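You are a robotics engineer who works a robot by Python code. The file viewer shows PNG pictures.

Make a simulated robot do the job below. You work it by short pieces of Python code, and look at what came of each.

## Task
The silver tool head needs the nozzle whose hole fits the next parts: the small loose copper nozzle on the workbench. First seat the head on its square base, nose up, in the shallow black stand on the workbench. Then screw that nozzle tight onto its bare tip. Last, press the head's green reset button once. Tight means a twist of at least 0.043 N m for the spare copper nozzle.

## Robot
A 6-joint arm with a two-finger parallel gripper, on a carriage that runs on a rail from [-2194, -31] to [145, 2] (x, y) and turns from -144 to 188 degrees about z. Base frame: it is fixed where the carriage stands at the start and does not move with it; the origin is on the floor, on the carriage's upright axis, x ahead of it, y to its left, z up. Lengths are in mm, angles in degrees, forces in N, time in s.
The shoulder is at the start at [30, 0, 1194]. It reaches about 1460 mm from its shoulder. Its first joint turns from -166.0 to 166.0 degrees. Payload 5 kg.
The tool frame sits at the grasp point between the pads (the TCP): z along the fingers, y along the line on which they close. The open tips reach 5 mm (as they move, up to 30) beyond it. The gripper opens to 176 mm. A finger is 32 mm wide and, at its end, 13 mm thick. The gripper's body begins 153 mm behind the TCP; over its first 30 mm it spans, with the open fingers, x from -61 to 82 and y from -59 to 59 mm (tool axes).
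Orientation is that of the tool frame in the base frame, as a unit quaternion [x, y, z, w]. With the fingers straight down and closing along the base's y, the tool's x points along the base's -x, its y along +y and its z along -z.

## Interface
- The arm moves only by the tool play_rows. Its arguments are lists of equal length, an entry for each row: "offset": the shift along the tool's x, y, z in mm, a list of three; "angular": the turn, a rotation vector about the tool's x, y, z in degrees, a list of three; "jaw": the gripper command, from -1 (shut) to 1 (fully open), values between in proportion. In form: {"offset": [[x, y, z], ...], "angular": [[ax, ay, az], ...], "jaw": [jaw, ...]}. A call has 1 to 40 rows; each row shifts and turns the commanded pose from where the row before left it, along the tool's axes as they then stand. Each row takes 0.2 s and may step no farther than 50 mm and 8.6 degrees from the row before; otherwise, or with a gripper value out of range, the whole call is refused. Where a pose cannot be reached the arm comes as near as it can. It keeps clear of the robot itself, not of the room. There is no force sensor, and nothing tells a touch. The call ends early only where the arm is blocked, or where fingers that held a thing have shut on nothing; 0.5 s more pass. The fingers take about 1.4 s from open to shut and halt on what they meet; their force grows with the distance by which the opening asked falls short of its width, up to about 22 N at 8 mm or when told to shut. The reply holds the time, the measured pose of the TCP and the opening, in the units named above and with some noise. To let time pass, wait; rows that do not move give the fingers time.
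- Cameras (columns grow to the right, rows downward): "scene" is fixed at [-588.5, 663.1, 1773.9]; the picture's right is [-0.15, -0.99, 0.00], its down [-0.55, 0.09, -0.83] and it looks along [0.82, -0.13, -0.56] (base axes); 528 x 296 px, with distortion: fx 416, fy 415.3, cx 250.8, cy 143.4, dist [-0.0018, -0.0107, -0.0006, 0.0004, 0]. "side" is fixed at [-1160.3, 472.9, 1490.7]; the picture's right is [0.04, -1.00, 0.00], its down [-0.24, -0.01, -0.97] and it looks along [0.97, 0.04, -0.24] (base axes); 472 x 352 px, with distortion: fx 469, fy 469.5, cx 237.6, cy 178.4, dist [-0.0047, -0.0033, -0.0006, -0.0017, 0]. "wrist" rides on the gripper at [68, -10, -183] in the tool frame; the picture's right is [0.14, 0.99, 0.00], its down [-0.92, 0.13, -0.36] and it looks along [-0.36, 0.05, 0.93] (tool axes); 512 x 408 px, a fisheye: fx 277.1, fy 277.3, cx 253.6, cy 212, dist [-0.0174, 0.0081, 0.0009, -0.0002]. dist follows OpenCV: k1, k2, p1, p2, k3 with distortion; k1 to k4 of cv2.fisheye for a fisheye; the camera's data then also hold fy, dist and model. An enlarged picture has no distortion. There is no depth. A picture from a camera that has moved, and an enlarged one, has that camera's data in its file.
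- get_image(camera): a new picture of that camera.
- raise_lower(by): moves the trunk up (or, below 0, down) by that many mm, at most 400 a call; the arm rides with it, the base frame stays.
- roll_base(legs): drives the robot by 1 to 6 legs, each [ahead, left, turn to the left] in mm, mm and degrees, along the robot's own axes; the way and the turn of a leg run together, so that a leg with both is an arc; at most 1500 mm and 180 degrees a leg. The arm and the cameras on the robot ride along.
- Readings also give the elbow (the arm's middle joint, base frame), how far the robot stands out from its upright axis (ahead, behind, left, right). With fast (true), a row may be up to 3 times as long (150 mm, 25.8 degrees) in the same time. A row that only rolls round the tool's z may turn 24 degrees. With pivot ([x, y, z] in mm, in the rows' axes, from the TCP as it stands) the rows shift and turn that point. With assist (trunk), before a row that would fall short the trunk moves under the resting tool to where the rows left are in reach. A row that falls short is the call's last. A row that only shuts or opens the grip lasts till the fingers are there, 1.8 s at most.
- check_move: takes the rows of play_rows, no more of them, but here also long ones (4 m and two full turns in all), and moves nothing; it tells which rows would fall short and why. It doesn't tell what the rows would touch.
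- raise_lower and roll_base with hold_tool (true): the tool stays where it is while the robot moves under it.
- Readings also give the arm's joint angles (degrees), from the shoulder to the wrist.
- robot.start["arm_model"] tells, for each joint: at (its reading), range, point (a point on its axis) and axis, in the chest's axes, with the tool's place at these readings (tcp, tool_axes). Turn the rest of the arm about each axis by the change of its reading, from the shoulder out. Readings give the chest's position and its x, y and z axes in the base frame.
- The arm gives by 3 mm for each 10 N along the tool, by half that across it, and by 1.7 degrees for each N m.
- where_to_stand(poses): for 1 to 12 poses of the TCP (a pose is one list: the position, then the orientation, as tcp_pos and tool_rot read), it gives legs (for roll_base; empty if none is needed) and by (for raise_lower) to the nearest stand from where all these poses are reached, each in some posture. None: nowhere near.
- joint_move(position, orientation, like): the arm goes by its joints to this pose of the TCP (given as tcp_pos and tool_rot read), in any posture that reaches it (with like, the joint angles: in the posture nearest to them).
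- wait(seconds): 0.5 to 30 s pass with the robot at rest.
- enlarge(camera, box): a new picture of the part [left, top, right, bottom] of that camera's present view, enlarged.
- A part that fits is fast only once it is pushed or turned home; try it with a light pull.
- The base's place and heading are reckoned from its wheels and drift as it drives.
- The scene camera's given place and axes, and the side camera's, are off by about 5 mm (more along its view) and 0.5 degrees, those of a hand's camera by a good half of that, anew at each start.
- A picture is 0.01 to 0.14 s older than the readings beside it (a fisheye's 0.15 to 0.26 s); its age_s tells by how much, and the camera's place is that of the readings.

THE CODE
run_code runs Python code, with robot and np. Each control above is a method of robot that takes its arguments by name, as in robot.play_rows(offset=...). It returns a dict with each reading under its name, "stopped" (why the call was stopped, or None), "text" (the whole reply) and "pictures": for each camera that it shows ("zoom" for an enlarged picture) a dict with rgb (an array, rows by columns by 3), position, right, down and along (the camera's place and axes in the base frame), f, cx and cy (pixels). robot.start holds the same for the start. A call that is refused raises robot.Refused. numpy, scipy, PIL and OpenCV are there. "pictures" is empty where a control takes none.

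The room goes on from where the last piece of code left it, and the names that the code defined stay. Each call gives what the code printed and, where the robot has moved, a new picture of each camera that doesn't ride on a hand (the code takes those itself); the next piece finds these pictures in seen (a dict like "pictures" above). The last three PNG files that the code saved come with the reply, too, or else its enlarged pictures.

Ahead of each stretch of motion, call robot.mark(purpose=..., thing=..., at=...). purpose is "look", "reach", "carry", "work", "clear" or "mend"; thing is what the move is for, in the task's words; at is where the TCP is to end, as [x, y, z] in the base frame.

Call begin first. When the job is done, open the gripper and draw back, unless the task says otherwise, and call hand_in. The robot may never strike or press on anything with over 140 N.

Request:
begin()

```text
The code runs in /workdir/runs/start0.
time_s: 0.0
tcp_pos: [574.5, 395.1, 1231.9]
tool_rot: [0.001, 1.0, 0.0, 0.0]
grip_width: 175.8
joint angles: [-36.0, 19.4, 0.0, 104.8, 0.0, 55.8, 36.0]
elbow: [236.6, 150.8, 1792.5]
trunk travel left (down, up): [-161.0, 189.0]
robot x, y, heading: [0.9, -1.8, -0.1]
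stands out: [645.0, 2426.0, 515.0, 247.0]
chest position: [-0.7, 0.1, 1193.8]
chest axes: [[1.0, 0.0, 0.0], [0.0, 1.0, 0.0], [0.0, 0.0, 1.0]]
at 0 s; pictures: scene, side
```

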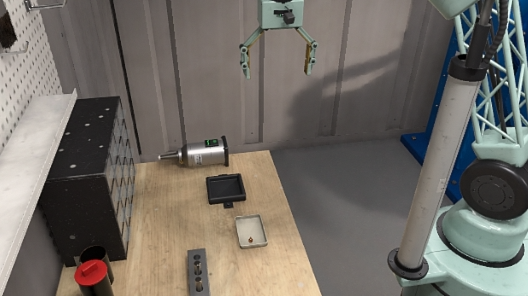

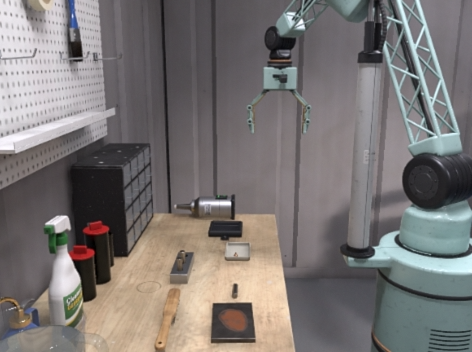

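```python
import json
print({k:(v if k!='pictures' else list(v.keys())) for k,v in robot.start.items()})
from PIL import Image
def save(p,n): Image.fromarray(p['rgb']).save(n)
a=robot.enlarge(camera='scene',box=[148,125,268,215]); print(a['text']); pa=a['pictures']['zoom']; print({k:v for k,v in pa.items() if k!='rgb'},pa['rgb'].shape)
b=robot.enlarge(camera='side',box=[165,180,265,270]); pb=b['pictures']['zoom']
c=robot.enlarge(camera='scene',box=[175,205,285,296]); pc=c['pictures']['zoom']
```

```text
{'stopped': None, 'text': 'time_s: 0.0\ntcp_pos: [574.5, 395.1, 1231.9]\ntool_rot: [0.001, 1.0, 0.0, 0.0]\ngrip_width: 175.8\njoint angles: [-36.0, 19.4, 0.0, 104.8, 0.0, 55.8, 36.0]\nelbow: [236.6, 150.8, 1792.5]\ntrunk travel left (down, up): [-161.0, 189.0]\nrobot x, y, heading: [0.9, -1.8, -0.1]\nstands out: [645.0, 2426.0, 515.0, 247.0]\nchest position: [-0.7, 0.1, 1193.8]\nchest axes: [[1.0, 0.0, 0.0], [0.0, 1.0, 0.0], [0.0, 0.0, 1.0]]', 'time_s': 0.0, 'tcp_pos': [574.5, 395.1, 1231.9], 'tool_rot': [0.001, 1.0, 0.0, 0.0], 'grip_width': 175.8, 'joint angles': [-36.0, 19.4, 0.0, 104.8, 0.0, 55.8, 36.0], 'elbow': [236.6, 150.8, 1792.5], 'trunk travel left (down, up)': [-161.0, 189.0], 'robot x, y, heading': [0.9, -1.8, -0.1], 'stands out': [645.0, 2426.0, 515.0, 247.0], 'chest position': [-0.7, 0.1, 1193.8], 'chest axes': [[1.0, 0.0, 0.0], [0.0, 1.0, 0.0], [0.0, 0.0, 1.0]], 'pictures': ['scene', 'wrist', 'side'], 'arm_model': {'at': [-35.99, 19.43, 0.0, 104.76, -0.01, 55.8, 35.99], 'range': [[-164.0, 164.0], [-84.0, 118.0], [0.0, 0.0], [2.0, 147.0], [-164.0, 164.0], [-115.0, 115.0], [-172.0, 172.0]], 'point': [[30.0, 0.0, -178.0], [30.0, 0.0, 0.0], [82.5, 38.1, 183.8], [239.2, 151.9, 597.6], [360.4, 240.0, 550.2], [574.5, 395.4, 370.5], [574.5, 395.4, 300.5]], 'axis':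 [[0.0, 0.0, -1.0], [-0.5876, 0.8091, 0.0], [0.0, 0.0, 0.0], [-0.5876, 0.8091, 0.0], [0.6693, 0.486, -0.562], [-0.5876, 0.8091, -0.0001], [0.0001, 0.0, -1.0]], 'slides': [False, False, False, False, False, False, False], 'tcp': [574.6, 395.4, 37.5], 'tool_axes': [[-1.0, 0.0, -0.0001], [0.0, 1.0, 0.0], [0.0001, 0.0, -1.0]]}}
3.28 times; it has an f, cx and cy of its own
{'position': array([-588.5,  663.1, 1773.9]), 'right': array([-0.1541, -0.988 ,  0.    ]), 'down': array([-0.5487,  0.0856, -0.8317]), 'along': array([ 0.8217, -0.1282, -0.5553]), 'f': 1366.0, 'cx': 404.5, 'cy': 60.3, 'age_s': 0.118} (296, 528, 3)
at 0 s; pictures: 002_zoom.png, 003_zoom.png, 004_zoom.png
```

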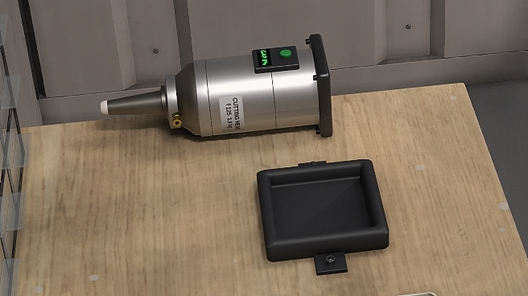

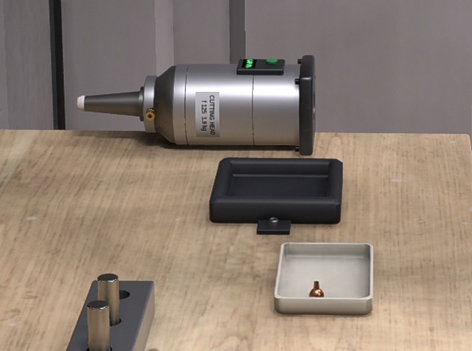

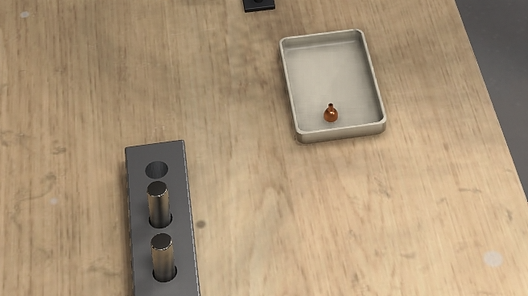

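```python
import cv2
def up(p,n,s=2):
    im=cv2.resize(p['rgb'],None,fx=s,fy=s,interpolation=cv2.INTER_CUBIC); Image.fromarray(im).save(n)
def zoom(cam,box):
    return robot.enlarge(camera=cam,box=box)['pictures']['zoom']
z1=zoom('scene',[152,130,240,180]); z2=zoom('side',[168,178,246,237])
w=robot.get_image(camera='wrist')['pictures']['wrist']
print({k:v for k,v in w.items() if k!='rgb'})
for z in (z1,z2): print({k:v for k,v in z.items() if k!='rgb'})
up(z1,'a.png');up(z2,'b.png');up(w,'c.png')
```

```text
{'position': array([ 505.8,  386.4, 1415.9]), 'right': array([-0.1374,  0.9905, -0.0013]), 'down': array([0.9226, 0.1284, 0.3636]), 'along': array([ 0.3603,  0.0488, -0.9316]), 'f': 277.1, 'cx': 253.6, 'cy': 212.0, 'fy': 277.3, 'dist': array([-0.0174,  0.0081,  0.0009, -0.0002]), 'model': 'fisheye', 'age_s': 0.194}
{'position': array([-588.5,  663.1, 1773.9]), 'right': array([-0.1541, -0.988 ,  0.    ]), 'down': array([-0.5487,  0.0856, -0.8317]), 'along': array([ 0.8217, -0.1282, -0.5553]), 'f': 2457.0, 'cx': 587.6, 'cy': 79.3, 'age_s': 0.118}
{'position': array([-1160.3,   472.9,  1490.7]), 'right': array([ 0.0425, -0.9991,  0.    ]), 'down': array([-0.2429, -0.0103, -0.97  ]), 'along': array([ 0.9691,  0.0412, -0.2431]), 'f': 2789.3, 'cx': 417.8, 'cy': 2.3, 'age_s': 0.065}
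at 0 s; pictures: a.png, b.png, c.png
```

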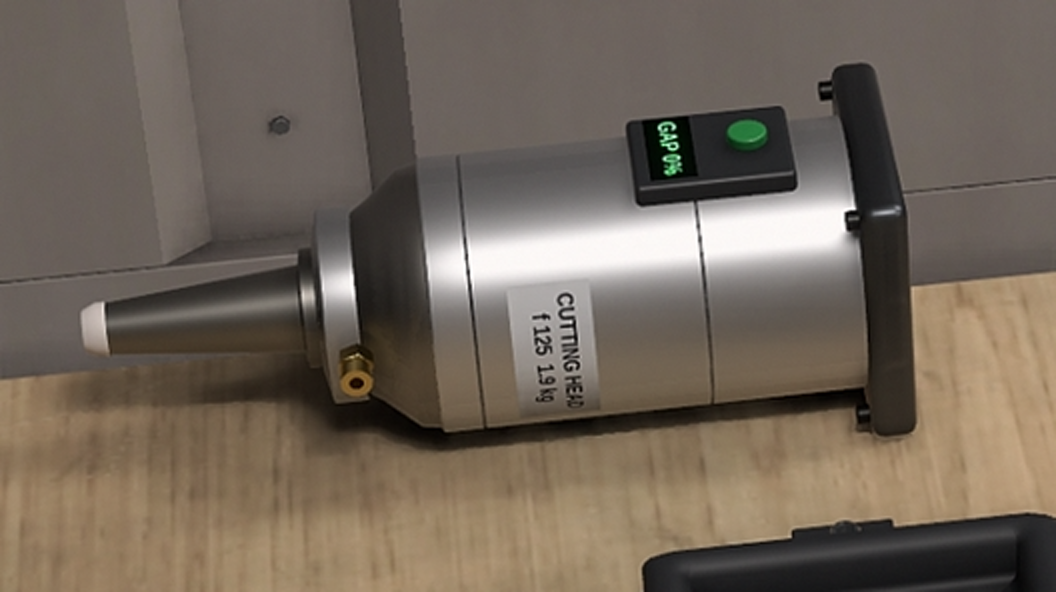

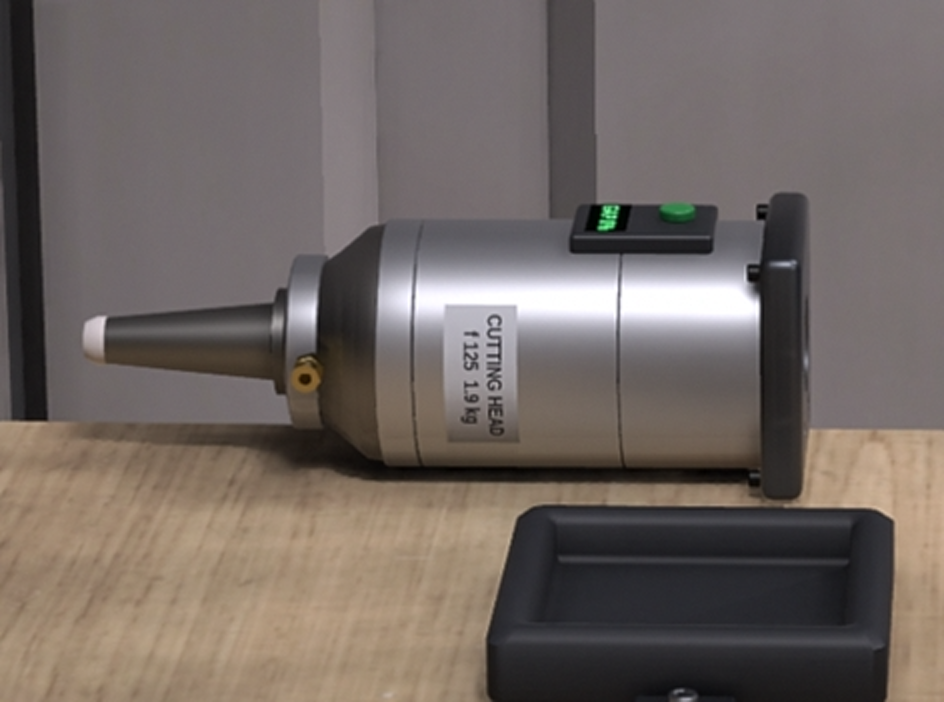

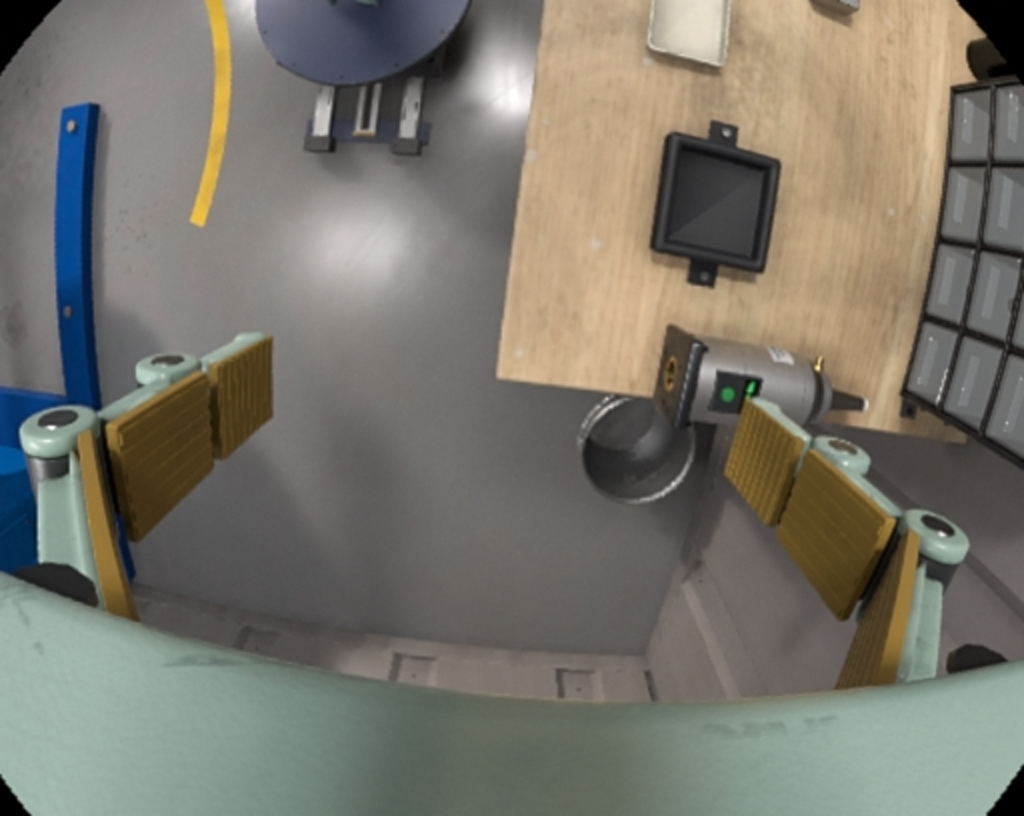

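```python
def ray(p,u,v):
    f=p['f']; fy=p.get('fy',f)
    if p.get('model')=='fisheye':
        K=np.array([[f,0,p['cx']],[0,fy,p['cy']],[0,0,1.]])
        x,y=cv2.fisheye.undistortPoints(np.array([[[u,v]]],float),K,np.array(p['dist'],float))[0,0]
    elif 'dist' in p:
        K=np.array([[f,0,p['cx']],[0,fy,p['cy']],[0,0,1.]])
        x,y=cv2.undistortPoints(np.array([[[u,v]]],float),K,np.array(p['dist'],float))[0,0]
    else:
        x,y=(u-p['cx'])/f,(v-p['cy'])/fy
    d=x*p['right']+y*p['down']+p['along']
    return np.array(p['position'],float),d/np.linalg.norm(d)
def proj(p,X):
    X=np.atleast_2d(np.array(X,float))-p['position']
    c=np.stack([X@p['right'],X@p['down'],X@p['along']],1)
    f=p['f']; fy=p.get('fy',f)
    K=np.array([[f,0,p['cx']],[0,fy,p['cy']],[0,0,1.]])
    if p.get('model')=='fisheye':
        return cv2.fisheye.projectPoints(c[None],np.zeros(3),np.zeros(3),K,np.array(p['dist'],float))[0][0]
    return cv2.projectPoints(c,np.zeros(3),np.zeros(3),K,np.array(p.get('dist',np.zeros(5)),float))[0][:,0]
def tri(*rs):
    A=np.zeros((3,3));b=np.zeros(3)
    for o,d in rs:
        M=np.eye(3)-np.outer(d,d);A+=M;b+=M@o
    X=np.linalg.solve(A,b)
    return X.round(1),[round(float(np.linalg.norm(np.cross(X-o,d))),1) for o,d in rs]
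def onz(r,z):
    o,d=r; return (o+d*(z-o[2])/d[2]).round(1)
def r2(p,u,v,s=2): return ray(p,(u+.5)/s-.5,(v+.5)/s-.5)
z3=zoom('wrist',[320,140,440,235]); z4=zoom('wrist',[305,55,415,148]); z5=zoom('scene',[190,165,265,213])
up(z3,'a.png');up(z4,'b.png');up(z5,'c.png')
```

```text
at 0 s; pictures: a.png, b.png, c.png
```

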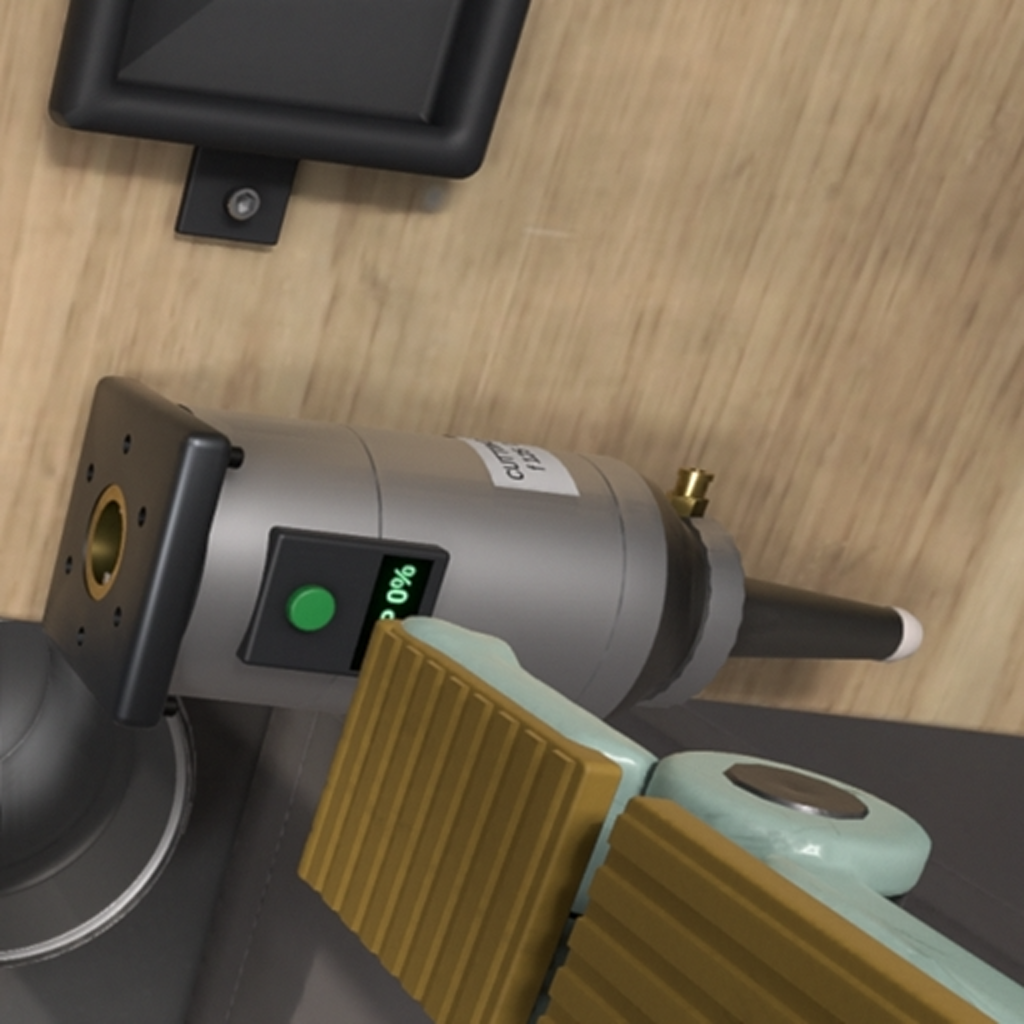

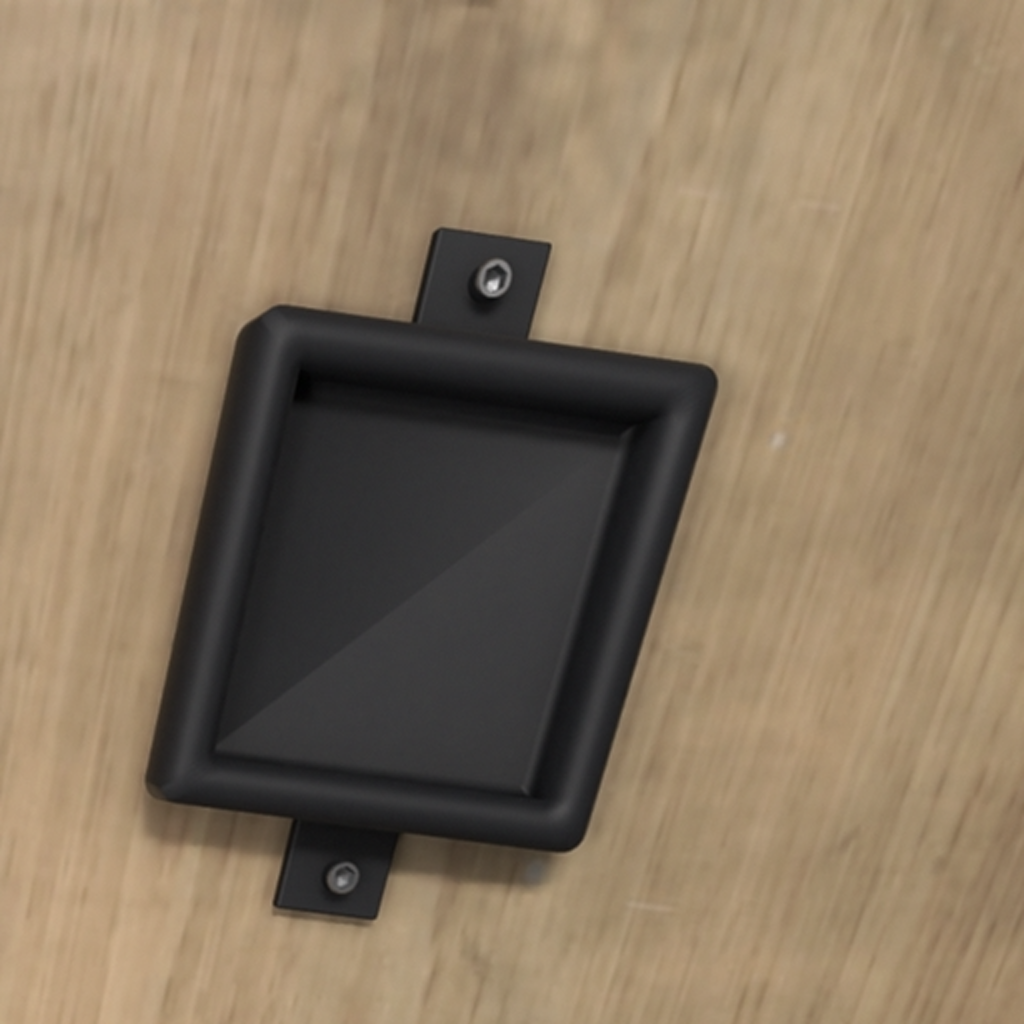

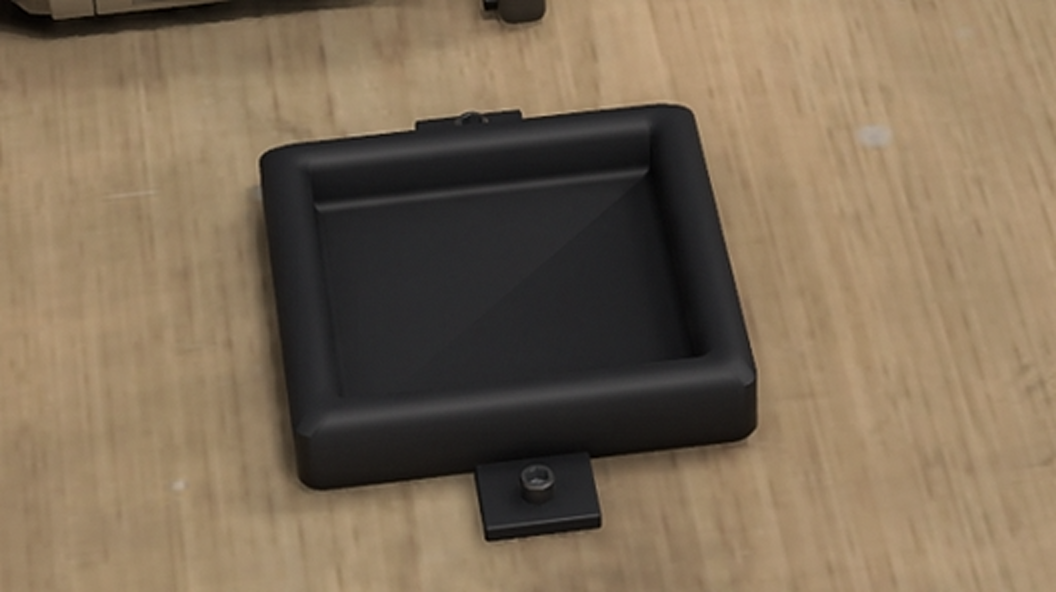

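```python
print('button',tri(r2(z1,746,132),r2(z2,677,210),r2(z3,313,609)))
print('tip',tri(r2(z1,84,329),r2(z2,85,339),r2(z3,915,635)))
print('brass',tri(r2(z1,356,382),r2(z2,305,379),r2(z3,695,472)))
print('screw near top',tri(r2(z1,847,221),r2(z2,749,273),r2(z3,240,458)))
print('screw far top',tri(r2(z1,820,91),r2(z2,758,212),r2(z3,175,708)))
print('screw near bot',tri(r2(z1,858,418),r2(z2,750,481),r2(z3,190,412)))
print('stand screw near',tri(r2(z5,537,477),r2(z2,683,694),r2(z4,494,277)))
print('stand screw far',tri(r2(z5,471,119),r2(z4,343,878)))
print('tab corners',tri(r2(z5,485,531),r2(z4,551,243)),tri(r2(z5,601,517),r2(z4,439,228)))
print('tab far corners',tri(r2(z5,416,122),r2(z4,377,919)),tri(r2(z5,521,110),r2(z4,275,906)))
print('spot',tri(r2(z5,179,486),r2(z4,778,440)))
print('scratch',tri(r2(z5,135,194),r2(z4,652,906)))
print('floor corner',tri(r2(z5,648,172),r2(z4,215,748)),tri(r2(z5,318,210),r2(z4,526,792)))
z6=zoom('scene',[226,210,280,255]); z7=zoom('side',[212,230,262,270]); z8=zoom('wrist',[305,0,385,50])
up(z6,'a.png');up(z7,'b.png');up(z8,'c.png')
```

```text
button (array([623.6, 601.5, 974.1]), [2.9, 1.8, 1.4])
tip (array([618.9, 800.1, 928.1]), [2.8, 2.2, 0.9])
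brass (array([581.6, 720.7, 926.7]), [2.9, 1.9, 1.8])
screw near top (array([588.7, 575.5, 963.2]), [2.9, 2.0, 1.3])
screw far top (array([659.5, 576.8, 963.3]), [2.7, 1.8, 1.1])
screw near bot (array([588. , 578.4, 893.7]), [3.5, 4.7, 6.1])
stand screw near (array([381.6, 582.3, 896.2]), [2.9, 2.3, 2.0])
stand screw far (array([528.2, 583.4, 900.3]), [1.7, 1.7])
tab corners (array([370.9, 595.7, 892.5]), [1.8, 1.8]) (array([371.6, 566.5, 892.7]), [1.5, 1.5])
tab far corners (array([538. , 598.3, 893.6]), [1.4, 1.4]) (array([538.6, 568.7, 893.8]), [1.6, 1.6])
spot (array([404.5, 670.9, 887.9]), [1.7, 1.7])
scratch (array([523.8, 677.2, 889.1]), [1.2, 1.2])
floor corner (array([499.4, 538.7, 899.5]), [0.8, 0.8]) (array([499. , 628.2, 897.2]), [1.5, 1.5])
at 0 s; pictures: a.png, b.png, c.png
```

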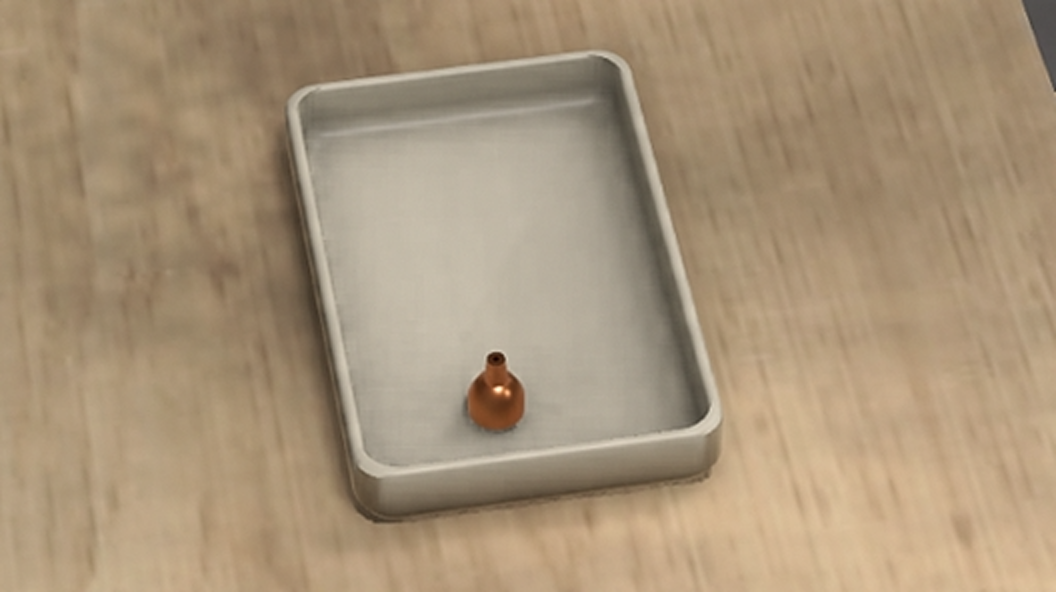

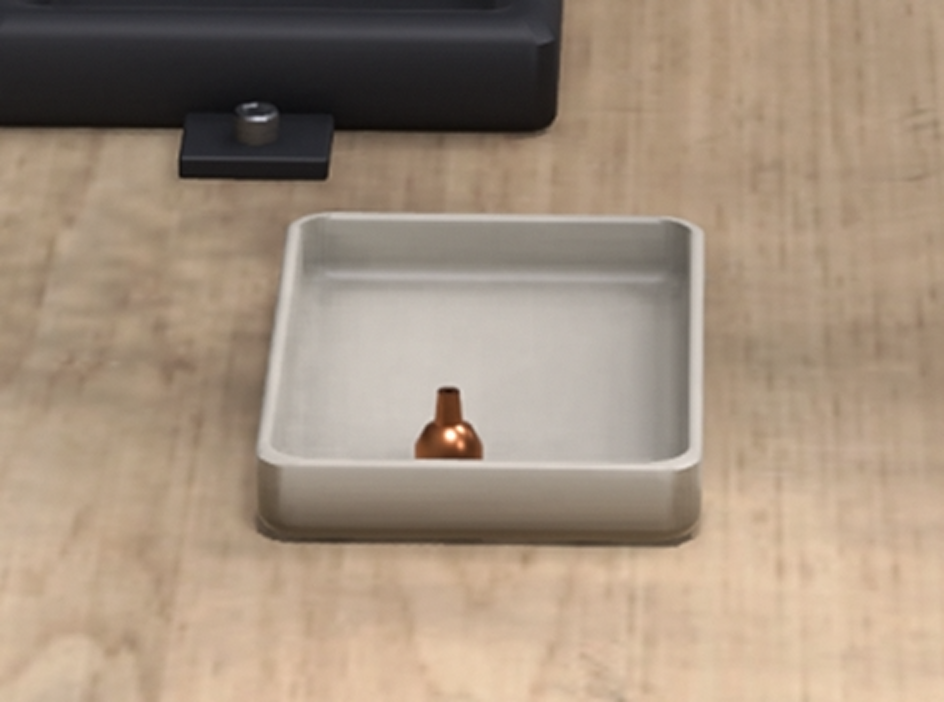

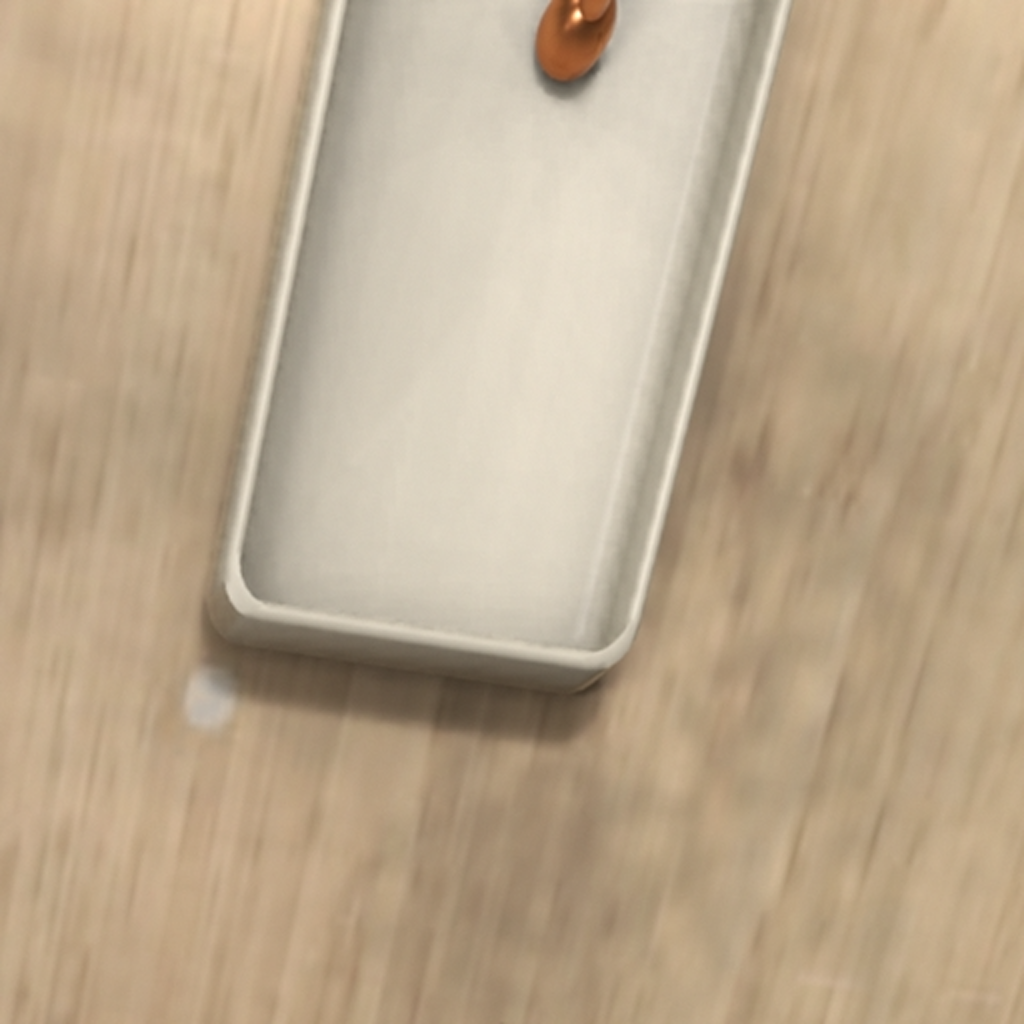

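```python
print('nozzle top',tri(r2(z6,496,358),r2(z7,449,390)))
g1=zoom('scene',[225,0,330,85]); g2=zoom('side',[235,55,325,140]); g3=zoom('side',[60,120,290,290])
up(g1,'a.png');up(g2,'b.png');up(g3,'c.png')
for z in (g1,g2): print({k:v for k,v in z.items() if k!='rgb'}, (proj(z,[574.5,395.1,1231.9])+.5)*2-.5)
```

```text
nozzle top (array([232.4, 537. , 899. ]), [1.3, 1.3])
{'position': array([-588.5,  663.1, 1773.9]), 'right': array([-0.1541, -0.988 ,  0.    ]), 'down': array([-0.5487,  0.0856, -0.8317]), 'along': array([ 0.8217, -0.1282, -0.5553]), 'f': 1447.0, 'cx': 171.2, 'cy': 499.4, 'age_s': 0.118} [[534.71518835 527.86980576]]
{'position': array([-1160.3,   472.9,  1490.7]), 'right': array([ 0.0425, -0.9991,  0.    ]), 'down': array([-0.2429, -0.0103, -0.97  ]), 'along': array([ 0.9691,  0.0412, -0.2431]), 'f': 1936.2, 'cx': 60.5, 'cy': 509.1, 'age_s': 0.065} [[458.3996159  641.56923642]]
at 0 s; pictures: a.png, b.png, c.png
```

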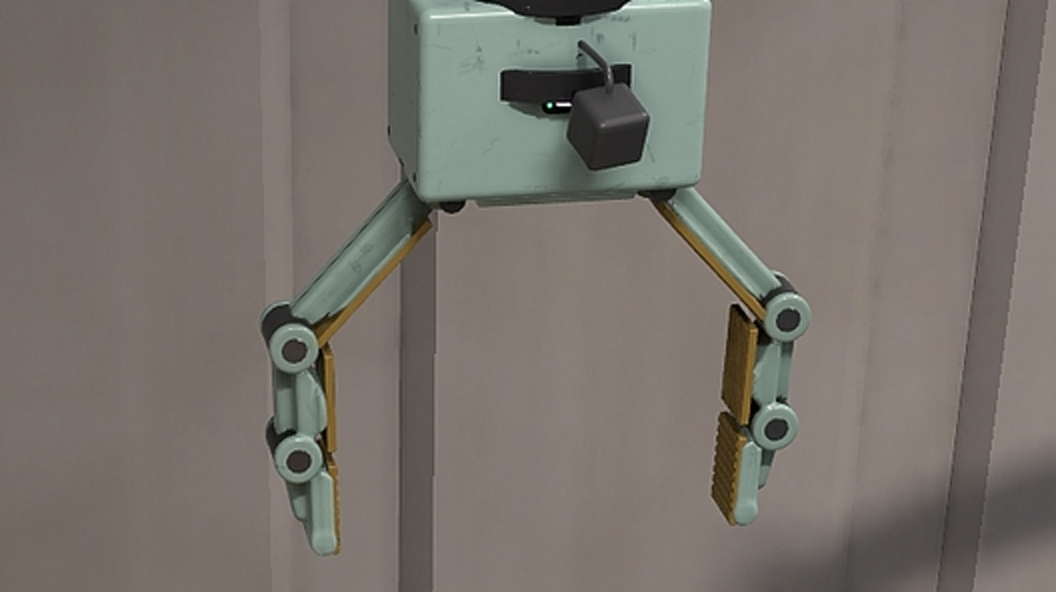

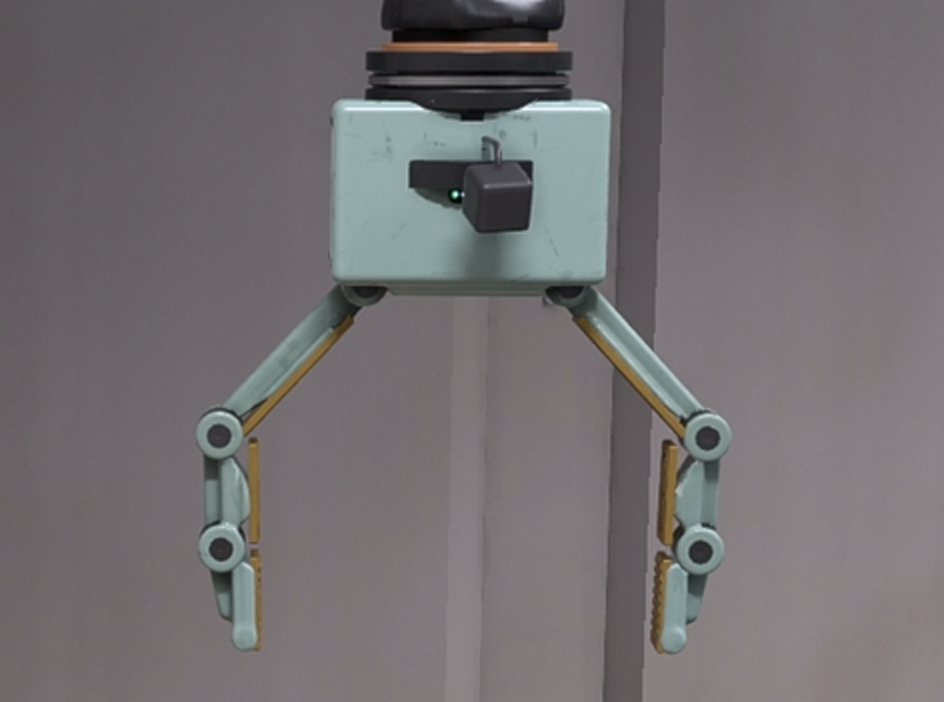

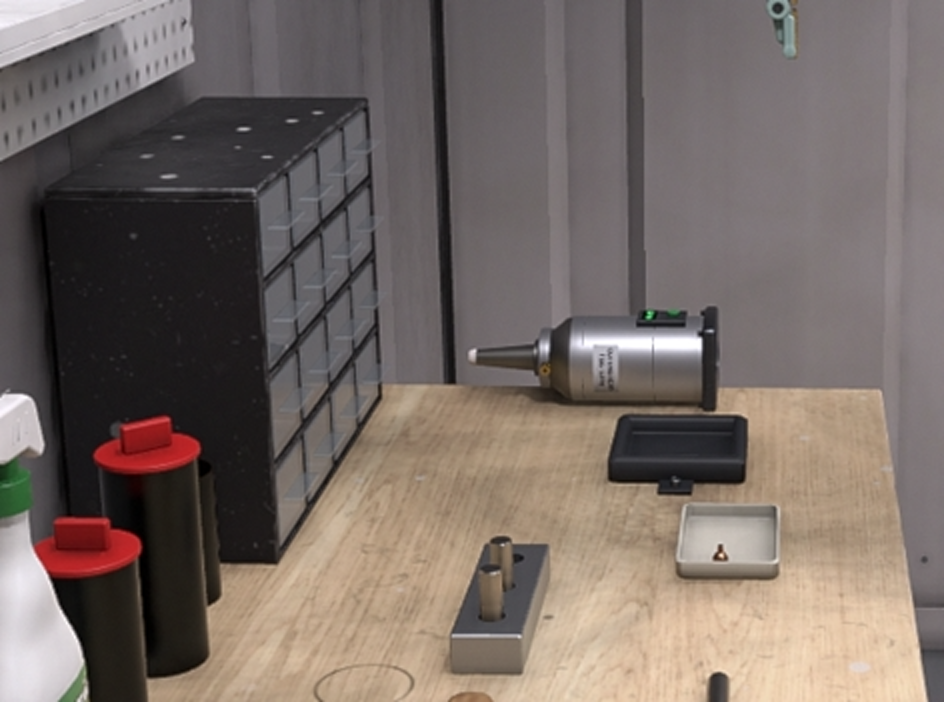

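```python
from scipy.spatial.transform import Rotation as Rot, Slerp
from scipy.optimize import least_squares
np.set_printoptions(precision=3,suppress=True,linewidth=160)
for i in range(3):
    r=robot.get_image(camera='wrist'); p=r['pictures']['wrist']; print(p['position'],p['right'],p['down'],p['along'],r['text'])
print(robot.start['pictures']['wrist']['position'],z3['position'],z3['along'],z3['f'],z3['cx'],z3['cy'])
AM=robot.start['arm_model']
def fk(q,chest=np.array([0,0,1194.])):
    R=np.eye(3);t=np.zeros(3);pts=[]
    for i in range(7):
        ax=np.array(AM['axis'][i]);p=np.array(AM['point'][i])
        pts.append(R@p+t+chest)
        if np.linalg.norm(ax)<.5: continue
        Ri=Rot.from_rotvec(ax/np.linalg.norm(ax)*np.radians(q[i]-AM['at'][i])).as_matrix()
        t=t+R@(p-Ri@p);R=R@Ri
    return R@np.array(AM['tcp'])+t+chest,R@np.array(AM['tool_axes']).T,pts
def ik(P,R,q0):
    def f(q):
        p,r,_=fk(q); return np.r_[p-P,300*Rot.from_matrix(r.T@R).as_rotvec(),q[2]]
    s=least_squares(f,np.array(q0,float)); return s.x,np.linalg.norm(s.fun)
def Rx(a): return Rot.from_euler('x',a,degrees=True).as_matrix()
def Ry(a): return Rot.from_euler('y',a,degrees=True).as_matrix()
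def Rz(a): return Rot.from_euler('z',a,degrees=True).as_matrix()
R0=np.diag([-1.,1,-1]); RG=Rz(-90)@R0
q=robot.start['joint angles']
for lean in (0,20,30,40):
    q=robot.start['joint angles']
    print('lean',lean)
    for P,a in (([623,640,935],0),([600,630,1020],20),([560,610,1050],45),([500,590,1060],70),([455,583,1060],90),([455,583,975],90)):
        q,e=ik(np.array(P,float),Rx(a-lean)@RG,q); print(P,a,q.round(0),round(e,2),fk(q)[2][5].round(0))
print('cabinet',onz(r2(g3,381,398),888),onz(r2(g3,277,562),888),'table edge',onz(r2(g3,882,390),888),onz(r2(g3,925,700),888))
gw1=zoom('wrist',[0,150,150,280]); gw2=zoom('wrist',[355,185,495,315])
up(gw1,'a.png');up(gw2,'b.png')
```

```text
[ 505.8  386.4 1415.9] [-0.137  0.991 -0.001] [0.923 0.128 0.364] [ 0.36   0.049 -0.932] taken
[ 505.8  386.4 1415.9] [-0.137  0.991 -0.001] [0.923 0.128 0.364] [ 0.36   0.049 -0.932] taken
[ 505.8  386.4 1415.9] [-0.137  0.991 -0.001] [0.923 0.128 0.364] [ 0.36   0.049 -0.932] taken
[ 505.8  386.4 1415.9] [ 505.8  386.4 1415.9] [ 0.36   0.049 -0.932] 878.0 -215.6 352.6
lean 0
[623, 640, 935] 0 [-47.  49.   0.  88.  -0.  43. 137.] 0.0 [ 623.  640. 1268.]
[600, 630, 1020] 20 [-42.  39.   0. 103.  32.  29. 105.] 0.0 [ 600.  516. 1333.]
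[560, 610, 1050] 45 [-35.  36.   0. 120.  98.  36.  35.] 0.0 [ 560.  375. 1286.]
[500, 590, 1060] 70 [-31.  43.  -0. 134. 119.  68.   3.] 0.0 [ 500.  277. 1174.]
[455, 583, 1060] 90 [-30.  55.   0. 138. 120.  97. -12.] 0.0 [ 455.  250. 1060.]
[455, 583, 975] 90 [-30.  64.  -0. 135. 119. 100. -17.] 0.0 [455. 250. 975.]
lean 20
[623, 640, 935] 0 [-52.  57.   0.  73. -13.  67. 149.] 0.0 [ 623.  754. 1248.]
[600, 630, 1020] 20 [-48.  43.   0.  90.  -0.  47. 138.] 0.0 [ 600.  630. 1353.]
[560, 610, 1050] 45 [-42.  34.   0. 111.  47.  26.  91.] 0.0 [ 560.  469. 1352.]
[500, 590, 1060] 70 [-35.  34.   0. 129. 111.  42.  21.] 0.0 [ 500.  335. 1274.]
[455, 583, 1060] 90 [-32.  42.  -0. 139. 123.  71.  -1.] 0.0 [ 455.  270. 1174.]
[455, 583, 975] 90 [-32.  52.   0. 138. 125.  75.  -8.] 0.0 [ 455.  270. 1089.]
lean 30
[623, 640, 935] 0 [-54.  62.   0.  64. -18.  80. 151.] 0.0 [ 623.  807. 1223.]
[600, 630, 1020] 20 [-50.  46.  -0.  83.  -7.  59. 145.] 0.0 [ 600.  688. 1348.]
[560, 610, 1050] 45 [-45.  35.   0. 105.  21.  31. 118.] 0.0 [ 560.  524. 1372.]
[500, 590, 1060] 70 [-39.  31.   0. 125.  97.  30.  38.] 0.0 [ 500.  376. 1315.]
[455, 583, 1060] 90 [-35.  36.   0. 137. 122.  57.   6.] 0.0 [ 455.  295. 1227.]
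[455, 583, 975] 90 [-35.  46.   0. 137. 126.  62.  -3.] 0.0 [ 455.  295. 1142.]
lean 40
[623, 640, 935] 0 [-55.  67.  -0.  55. -22.  92. 151.] 0.0 [ 623.  854. 1190.]
[600, 630, 1020] 20 [-53.  51.  -0.  75. -13.  71. 149.] 0.0 [ 600.  744. 1333.]
[560, 610, 1050] 45 [-48.  37.   0.  99.   5.  41. 134.] 0.0 [ 560.  581. 1382.]
[500, 590, 1060] 70 [-42.  30.   0. 121.  70.  23.  68.] 0.0 [ 500.  424. 1348.]
[455, 583, 1060] 90 [-38.  32.  -0. 134. 117.  43.  16.] 0.0 [ 455.  328. 1274.]
[455, 583, 975] 90 [-38.  41.  -0. 135. 125.  48.   4.] 0.0 [ 455.  328. 1189.]
cabinet [603.1 886.2 888. ] [208.6 880.9 888. ] table edge [648.4 398.4 888. ] [  3.8 392.5 888. ]
at 0 s; pictures: a.png, b.png
```

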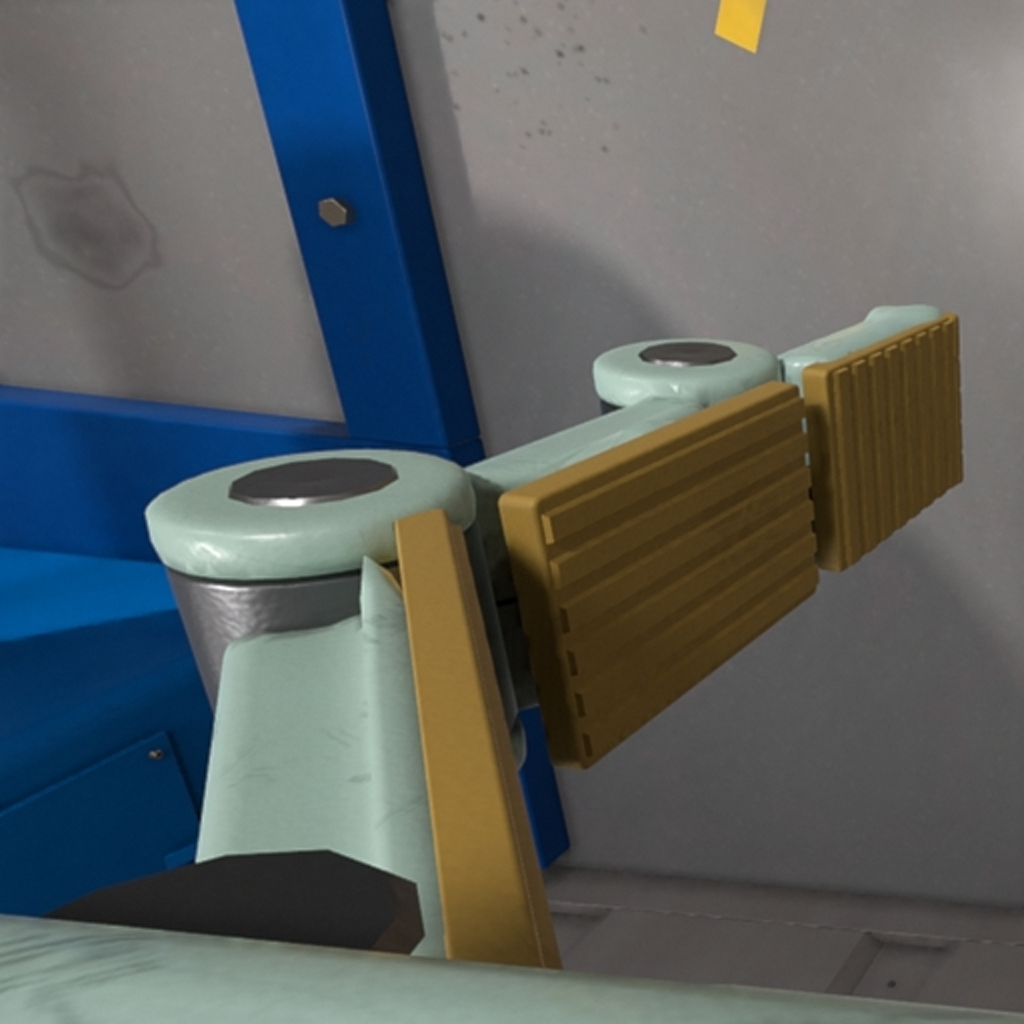

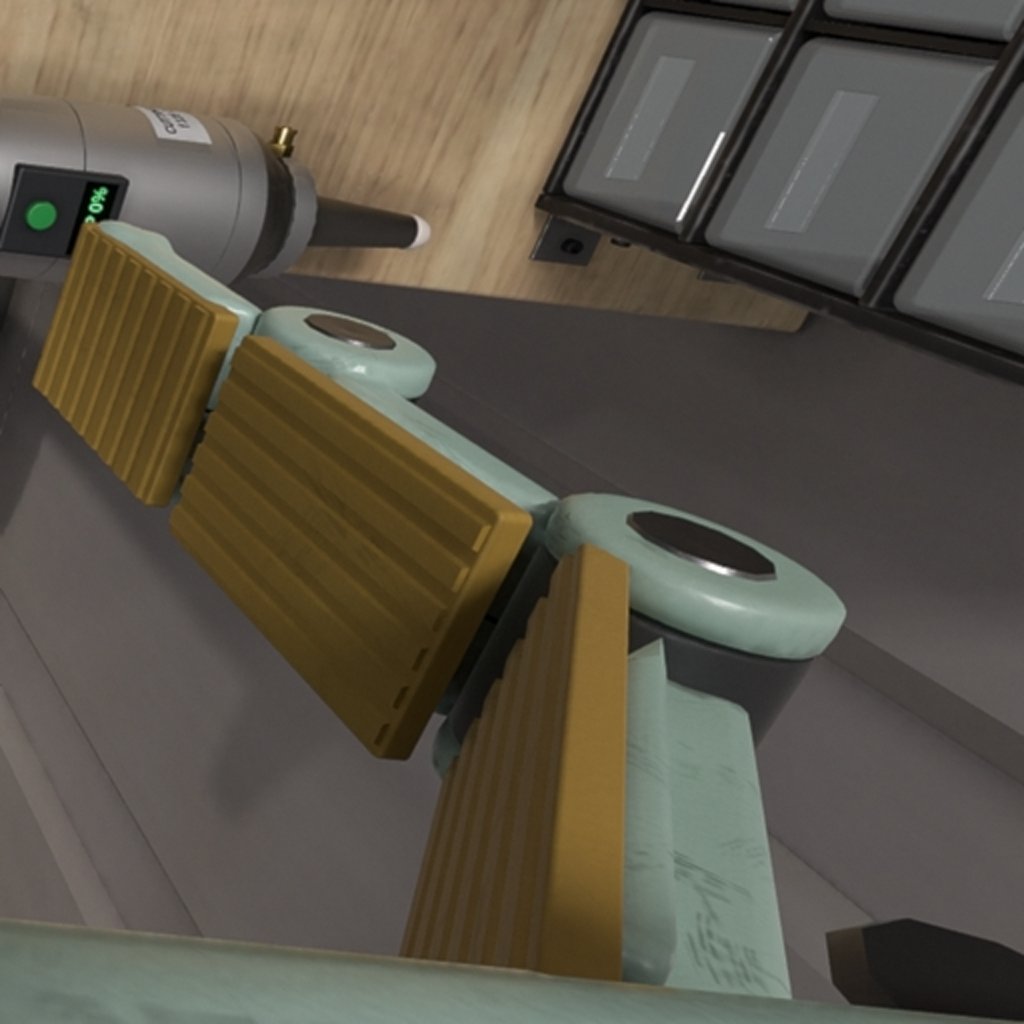

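```python
OBS=[]; VIEWS={}
def addview(name,r): VIEWS[name]=(np.array(r['tcp_pos'],float),Rot.from_quat(r['tool_rot']).as_matrix())
addview('s',robot.start)
def ob(cam,view,p,name,u,v,s=2,sig=1.0):
    o,d=r2(p,u,v,s); OBS.append(dict(cam=cam,view=view,name=name,o=o,d=d,sig=sig*max(1.0/(s*p['f']),{'wrist':6e-4}.get(cam,2.5e-4))))
# tool points: name ('T',key,sx,sy)
for cam,p,L in (('scene',g1,[(294,350),(787,318),(298,460),(776,428)]),('side',g2,[(218,434),(708,437),(220,548),(700,551)])):
    for (k,sy),uv in zip((('c1',1),('c1',-1),('c2',1),('c2',-1)),L): ob(cam,'s',p,('T',k,1,sy),*uv)
for p,sy,L in ((gw1,-1,[(314,480),(688,353),(958,316),(962,481),(540,500),(585,768)]),(gw2,1,[(701,545),(350,332),(86,224),(33,384),(497,513),(378,756)])):
    for (k,sx),uv in zip((('c1',1),('c2',1),('pt',1),('pt',-1),('pm',1),('pm',-1)),L): ob('wrist','s',p,('T',k,sx,sy),*uv,sig=3)
def obs(cam,view,p,D,s=2,sig=1.5):
    for k,uv in D.items(): ob(cam,view,p,k,*uv,s=s,sig=sig)
obs('scene','s',z1,dict(button=(746,132),brass=(356,382),snt=(847,221),sft=(820,91)))
obs('side','s',z2,dict(button=(677,210),brass=(305,379),snt=(749,273),sft=(758,212)))
obs('wrist','s',z3,dict(button=(313,609),brass=(695,472),snt=(240,458),sft=(175,708)),sig=3)
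obs('scene','s',z1,dict(tip=(84,329)),sig=3);obs('side','s',z2,dict(tip=(85,339)),sig=3);obs('wrist','s',z3,dict(tip=(912,635)),sig=5)
obs('scene','s',z5,dict(sn=(537,477),sf=(471,119),t1=(485,531),t2=(601,517),t3=(416,122),t4=(521,110),spot=(179,486),spot2=(874,135)))
obs('wrist','s',z4,dict(sn=(494,277),sf=(343,878),t1=(551,243),t2=(439,228),t3=(377,919),t4=(275,906),spot=(778,440)))
obs('side','s',z7,dict(sn=(257,108),t1=(180,164),t2=(328,165),noz=(449,390)))
obs('scene','s',z6,dict(noz=(496,358)))
obs('side','s',g3,dict(spot2=(806,438)),sig=2); obs('wrist','s',w,dict(spot2=(596,244)),sig=1)
def BA(verbose=True):
    global CAL,PTS,VC
    key=lambda n: n[1] if isinstance(n,tuple) else n
    names=sorted({key(o['name']) for o in OBS}); views=list(VIEWS)
    x0=[]
    for n in names:
        oo=[o for o in OBS if key(o['name'])==n]
        if isinstance(oo[0]['name'],tuple): x0+=list(TINIT[n])
        else: x0+=list(tri(*[(o['o'],o['d']) for o in oo])[0])
    nv=len(views); x0=np.r_[np.zeros(18+6*nv),x0]
    def unpack(x):
        return {c:x[6*i:6*i+6] for i,c in enumerate(('scene','side','wrist'))},{v:x[18+6*i:24+6*i] for i,v in enumerate(views)},{n:x[18+6*nv+3*i:21+6*nv+3*i] for i,n in enumerate(names)}
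    def f(x):
        C,V,P=unpack(x); res=[]
        for o in OBS:
            oo,dd=corr(o['cam'],o['view'],o['o'],o['d'],C,V)
            n=o['name']
            if isinstance(n,tuple):
                t,R=vpose(o['view'],V); X=t+R@(P[n[1]]*[n[2],n[3],1])
            else: X=P[n]
            e=(X-oo)/np.linalg.norm(X-oo)-dd
            res+=list(e/o['sig'])
        for c,(sp,sa) in dict(scene=(4,.4),side=(4,.4),wrist=(2,.25)).items(): res+=list(C[c][:3]/sp)+list(C[c][3:]/sa)
        for v in views: res+=list(V[v][:3]/.3)+list(V[v][3:]/.07)
        if 'pt' in P: res.append((P['pt'][1]-88.2)/.5)
        return np.array(res)
    s=least_squares(f,x0,loss='soft_l1'); CAL,VC,PTS=unpack(s.x)
    if verbose:
        cov=np.linalg.pinv(s.jac.T@s.jac); sd=unpack(np.sqrt(np.diag(cov)))
        for c in CAL: print(c,CAL[c],sd[0][c])
        for v in VC: print(v,VC[v])
        for n in PTS: print(n,PTS[n].round(1),sd[2][n].round(1))
        e=np.linalg.norm(s.fun[:3*len(OBS)].reshape(-1,3),axis=1)
        print('rms',np.sqrt((e**2).mean()),[(o['cam'],o['view'],o['name'],round(a,1)) for o,a in zip(OBS,e) if a>2])
def vpose(view,V=None):
    V=VC if V is None else V
    t,R=VIEWS[view]; c=V.get(view,np.zeros(6))
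    return t+c[:3],R@Rot.from_rotvec(np.radians(c[3:])).as_matrix()
def corr(cam,view,o,d,C=None,V=None):
    C=CAL if C is None else C
    c=C[cam]; dR=Rot.from_rotvec(np.radians(c[3:])).as_matrix()
    if cam!='wrist': return o+c[:3],dR@d
    t,R=VIEWS[view]; t2,R2=vpose(view,V)
    return t2+R2@(R.T@(o-t)+c[:3]),R2@dR@R.T@d
TINIT=dict(c1=[20,109,-90],c2=[18,108,-40],pt=[16,88,5],pm=[16,88,-88])
BA()
t,R=VIEWS['s']; print(R.T@(w['position']-t),R.T@w['right'],R.T@w['down'],R.T@w['along'])
```

```text
scene [-3.867 -1.584  0.581  0.274  0.051 -0.146] [3.468 2.769 2.872 0.111 0.151 0.112]
side [ 1.774  0.339 -0.953 -0.032 -0.015 -0.043] [4.081 3.038 3.525 0.106 0.132 0.1  ]
wrist [-3.82  -0.058 -0.088  0.004  0.099  0.291] [0.855 0.541 1.907 0.115 0.214 0.101]
s [0.007 0.006 0.002 0.01  0.01  0.004]
brass [585.6 720.7 923.8] [2.  1.2 2.8]
button [627.2 600.7 971.3] [1.7 0.9 2.7]
c1 [ 17.4 107.  -93.4] [0.7 0.4 2. ]
c2 [ 17.3 105.8 -43.4] [0.7 0.3 2.1]
noz [224.4 536.8 902.1] [2.3 1.  2.7]
pm [ 15.6  91.1 -88.7] [0.3 0.9 2.1]
pt [15.7 88.2  0.9] [0.3 0.5 2.3]
sf [531.8 584.  893.9] [1.6 1.  2.8]
sft [663.  575.8 960.3] [1.9 0.9 2.8]
sn [383.6 582.3 893.6] [1.6 0.9 2.6]
snt [592.  574.8 960.3] [1.7 0.9 2.7]
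spot [407.3 672.6 882.2] [1.7 1.1 2.7]
spot2 [520.5 472.4 882.9] [1.8 0.9 2.8]
t1 [372.8 597.  886.5] [1.6 1.  2.6]
t2 [373.4 567.6 886.6] [1.6 0.9 2.6]
t3 [541.8 599.  887.1] [1.7 1.  2.8]
t4 [542.3 569.2 887.1] [1.7 1.  2.8]
tip [623.8 799.9 924.9] [2.7 1.6 3.2]
rms 0.39088081014112697 []
[  68.682   -8.837 -184.   ] [0.139 0.99  0.001] [-0.922  0.13  -0.364] [-0.36   0.05   0.932]
at 0 s; pictures: none, as the robot has not moved
```

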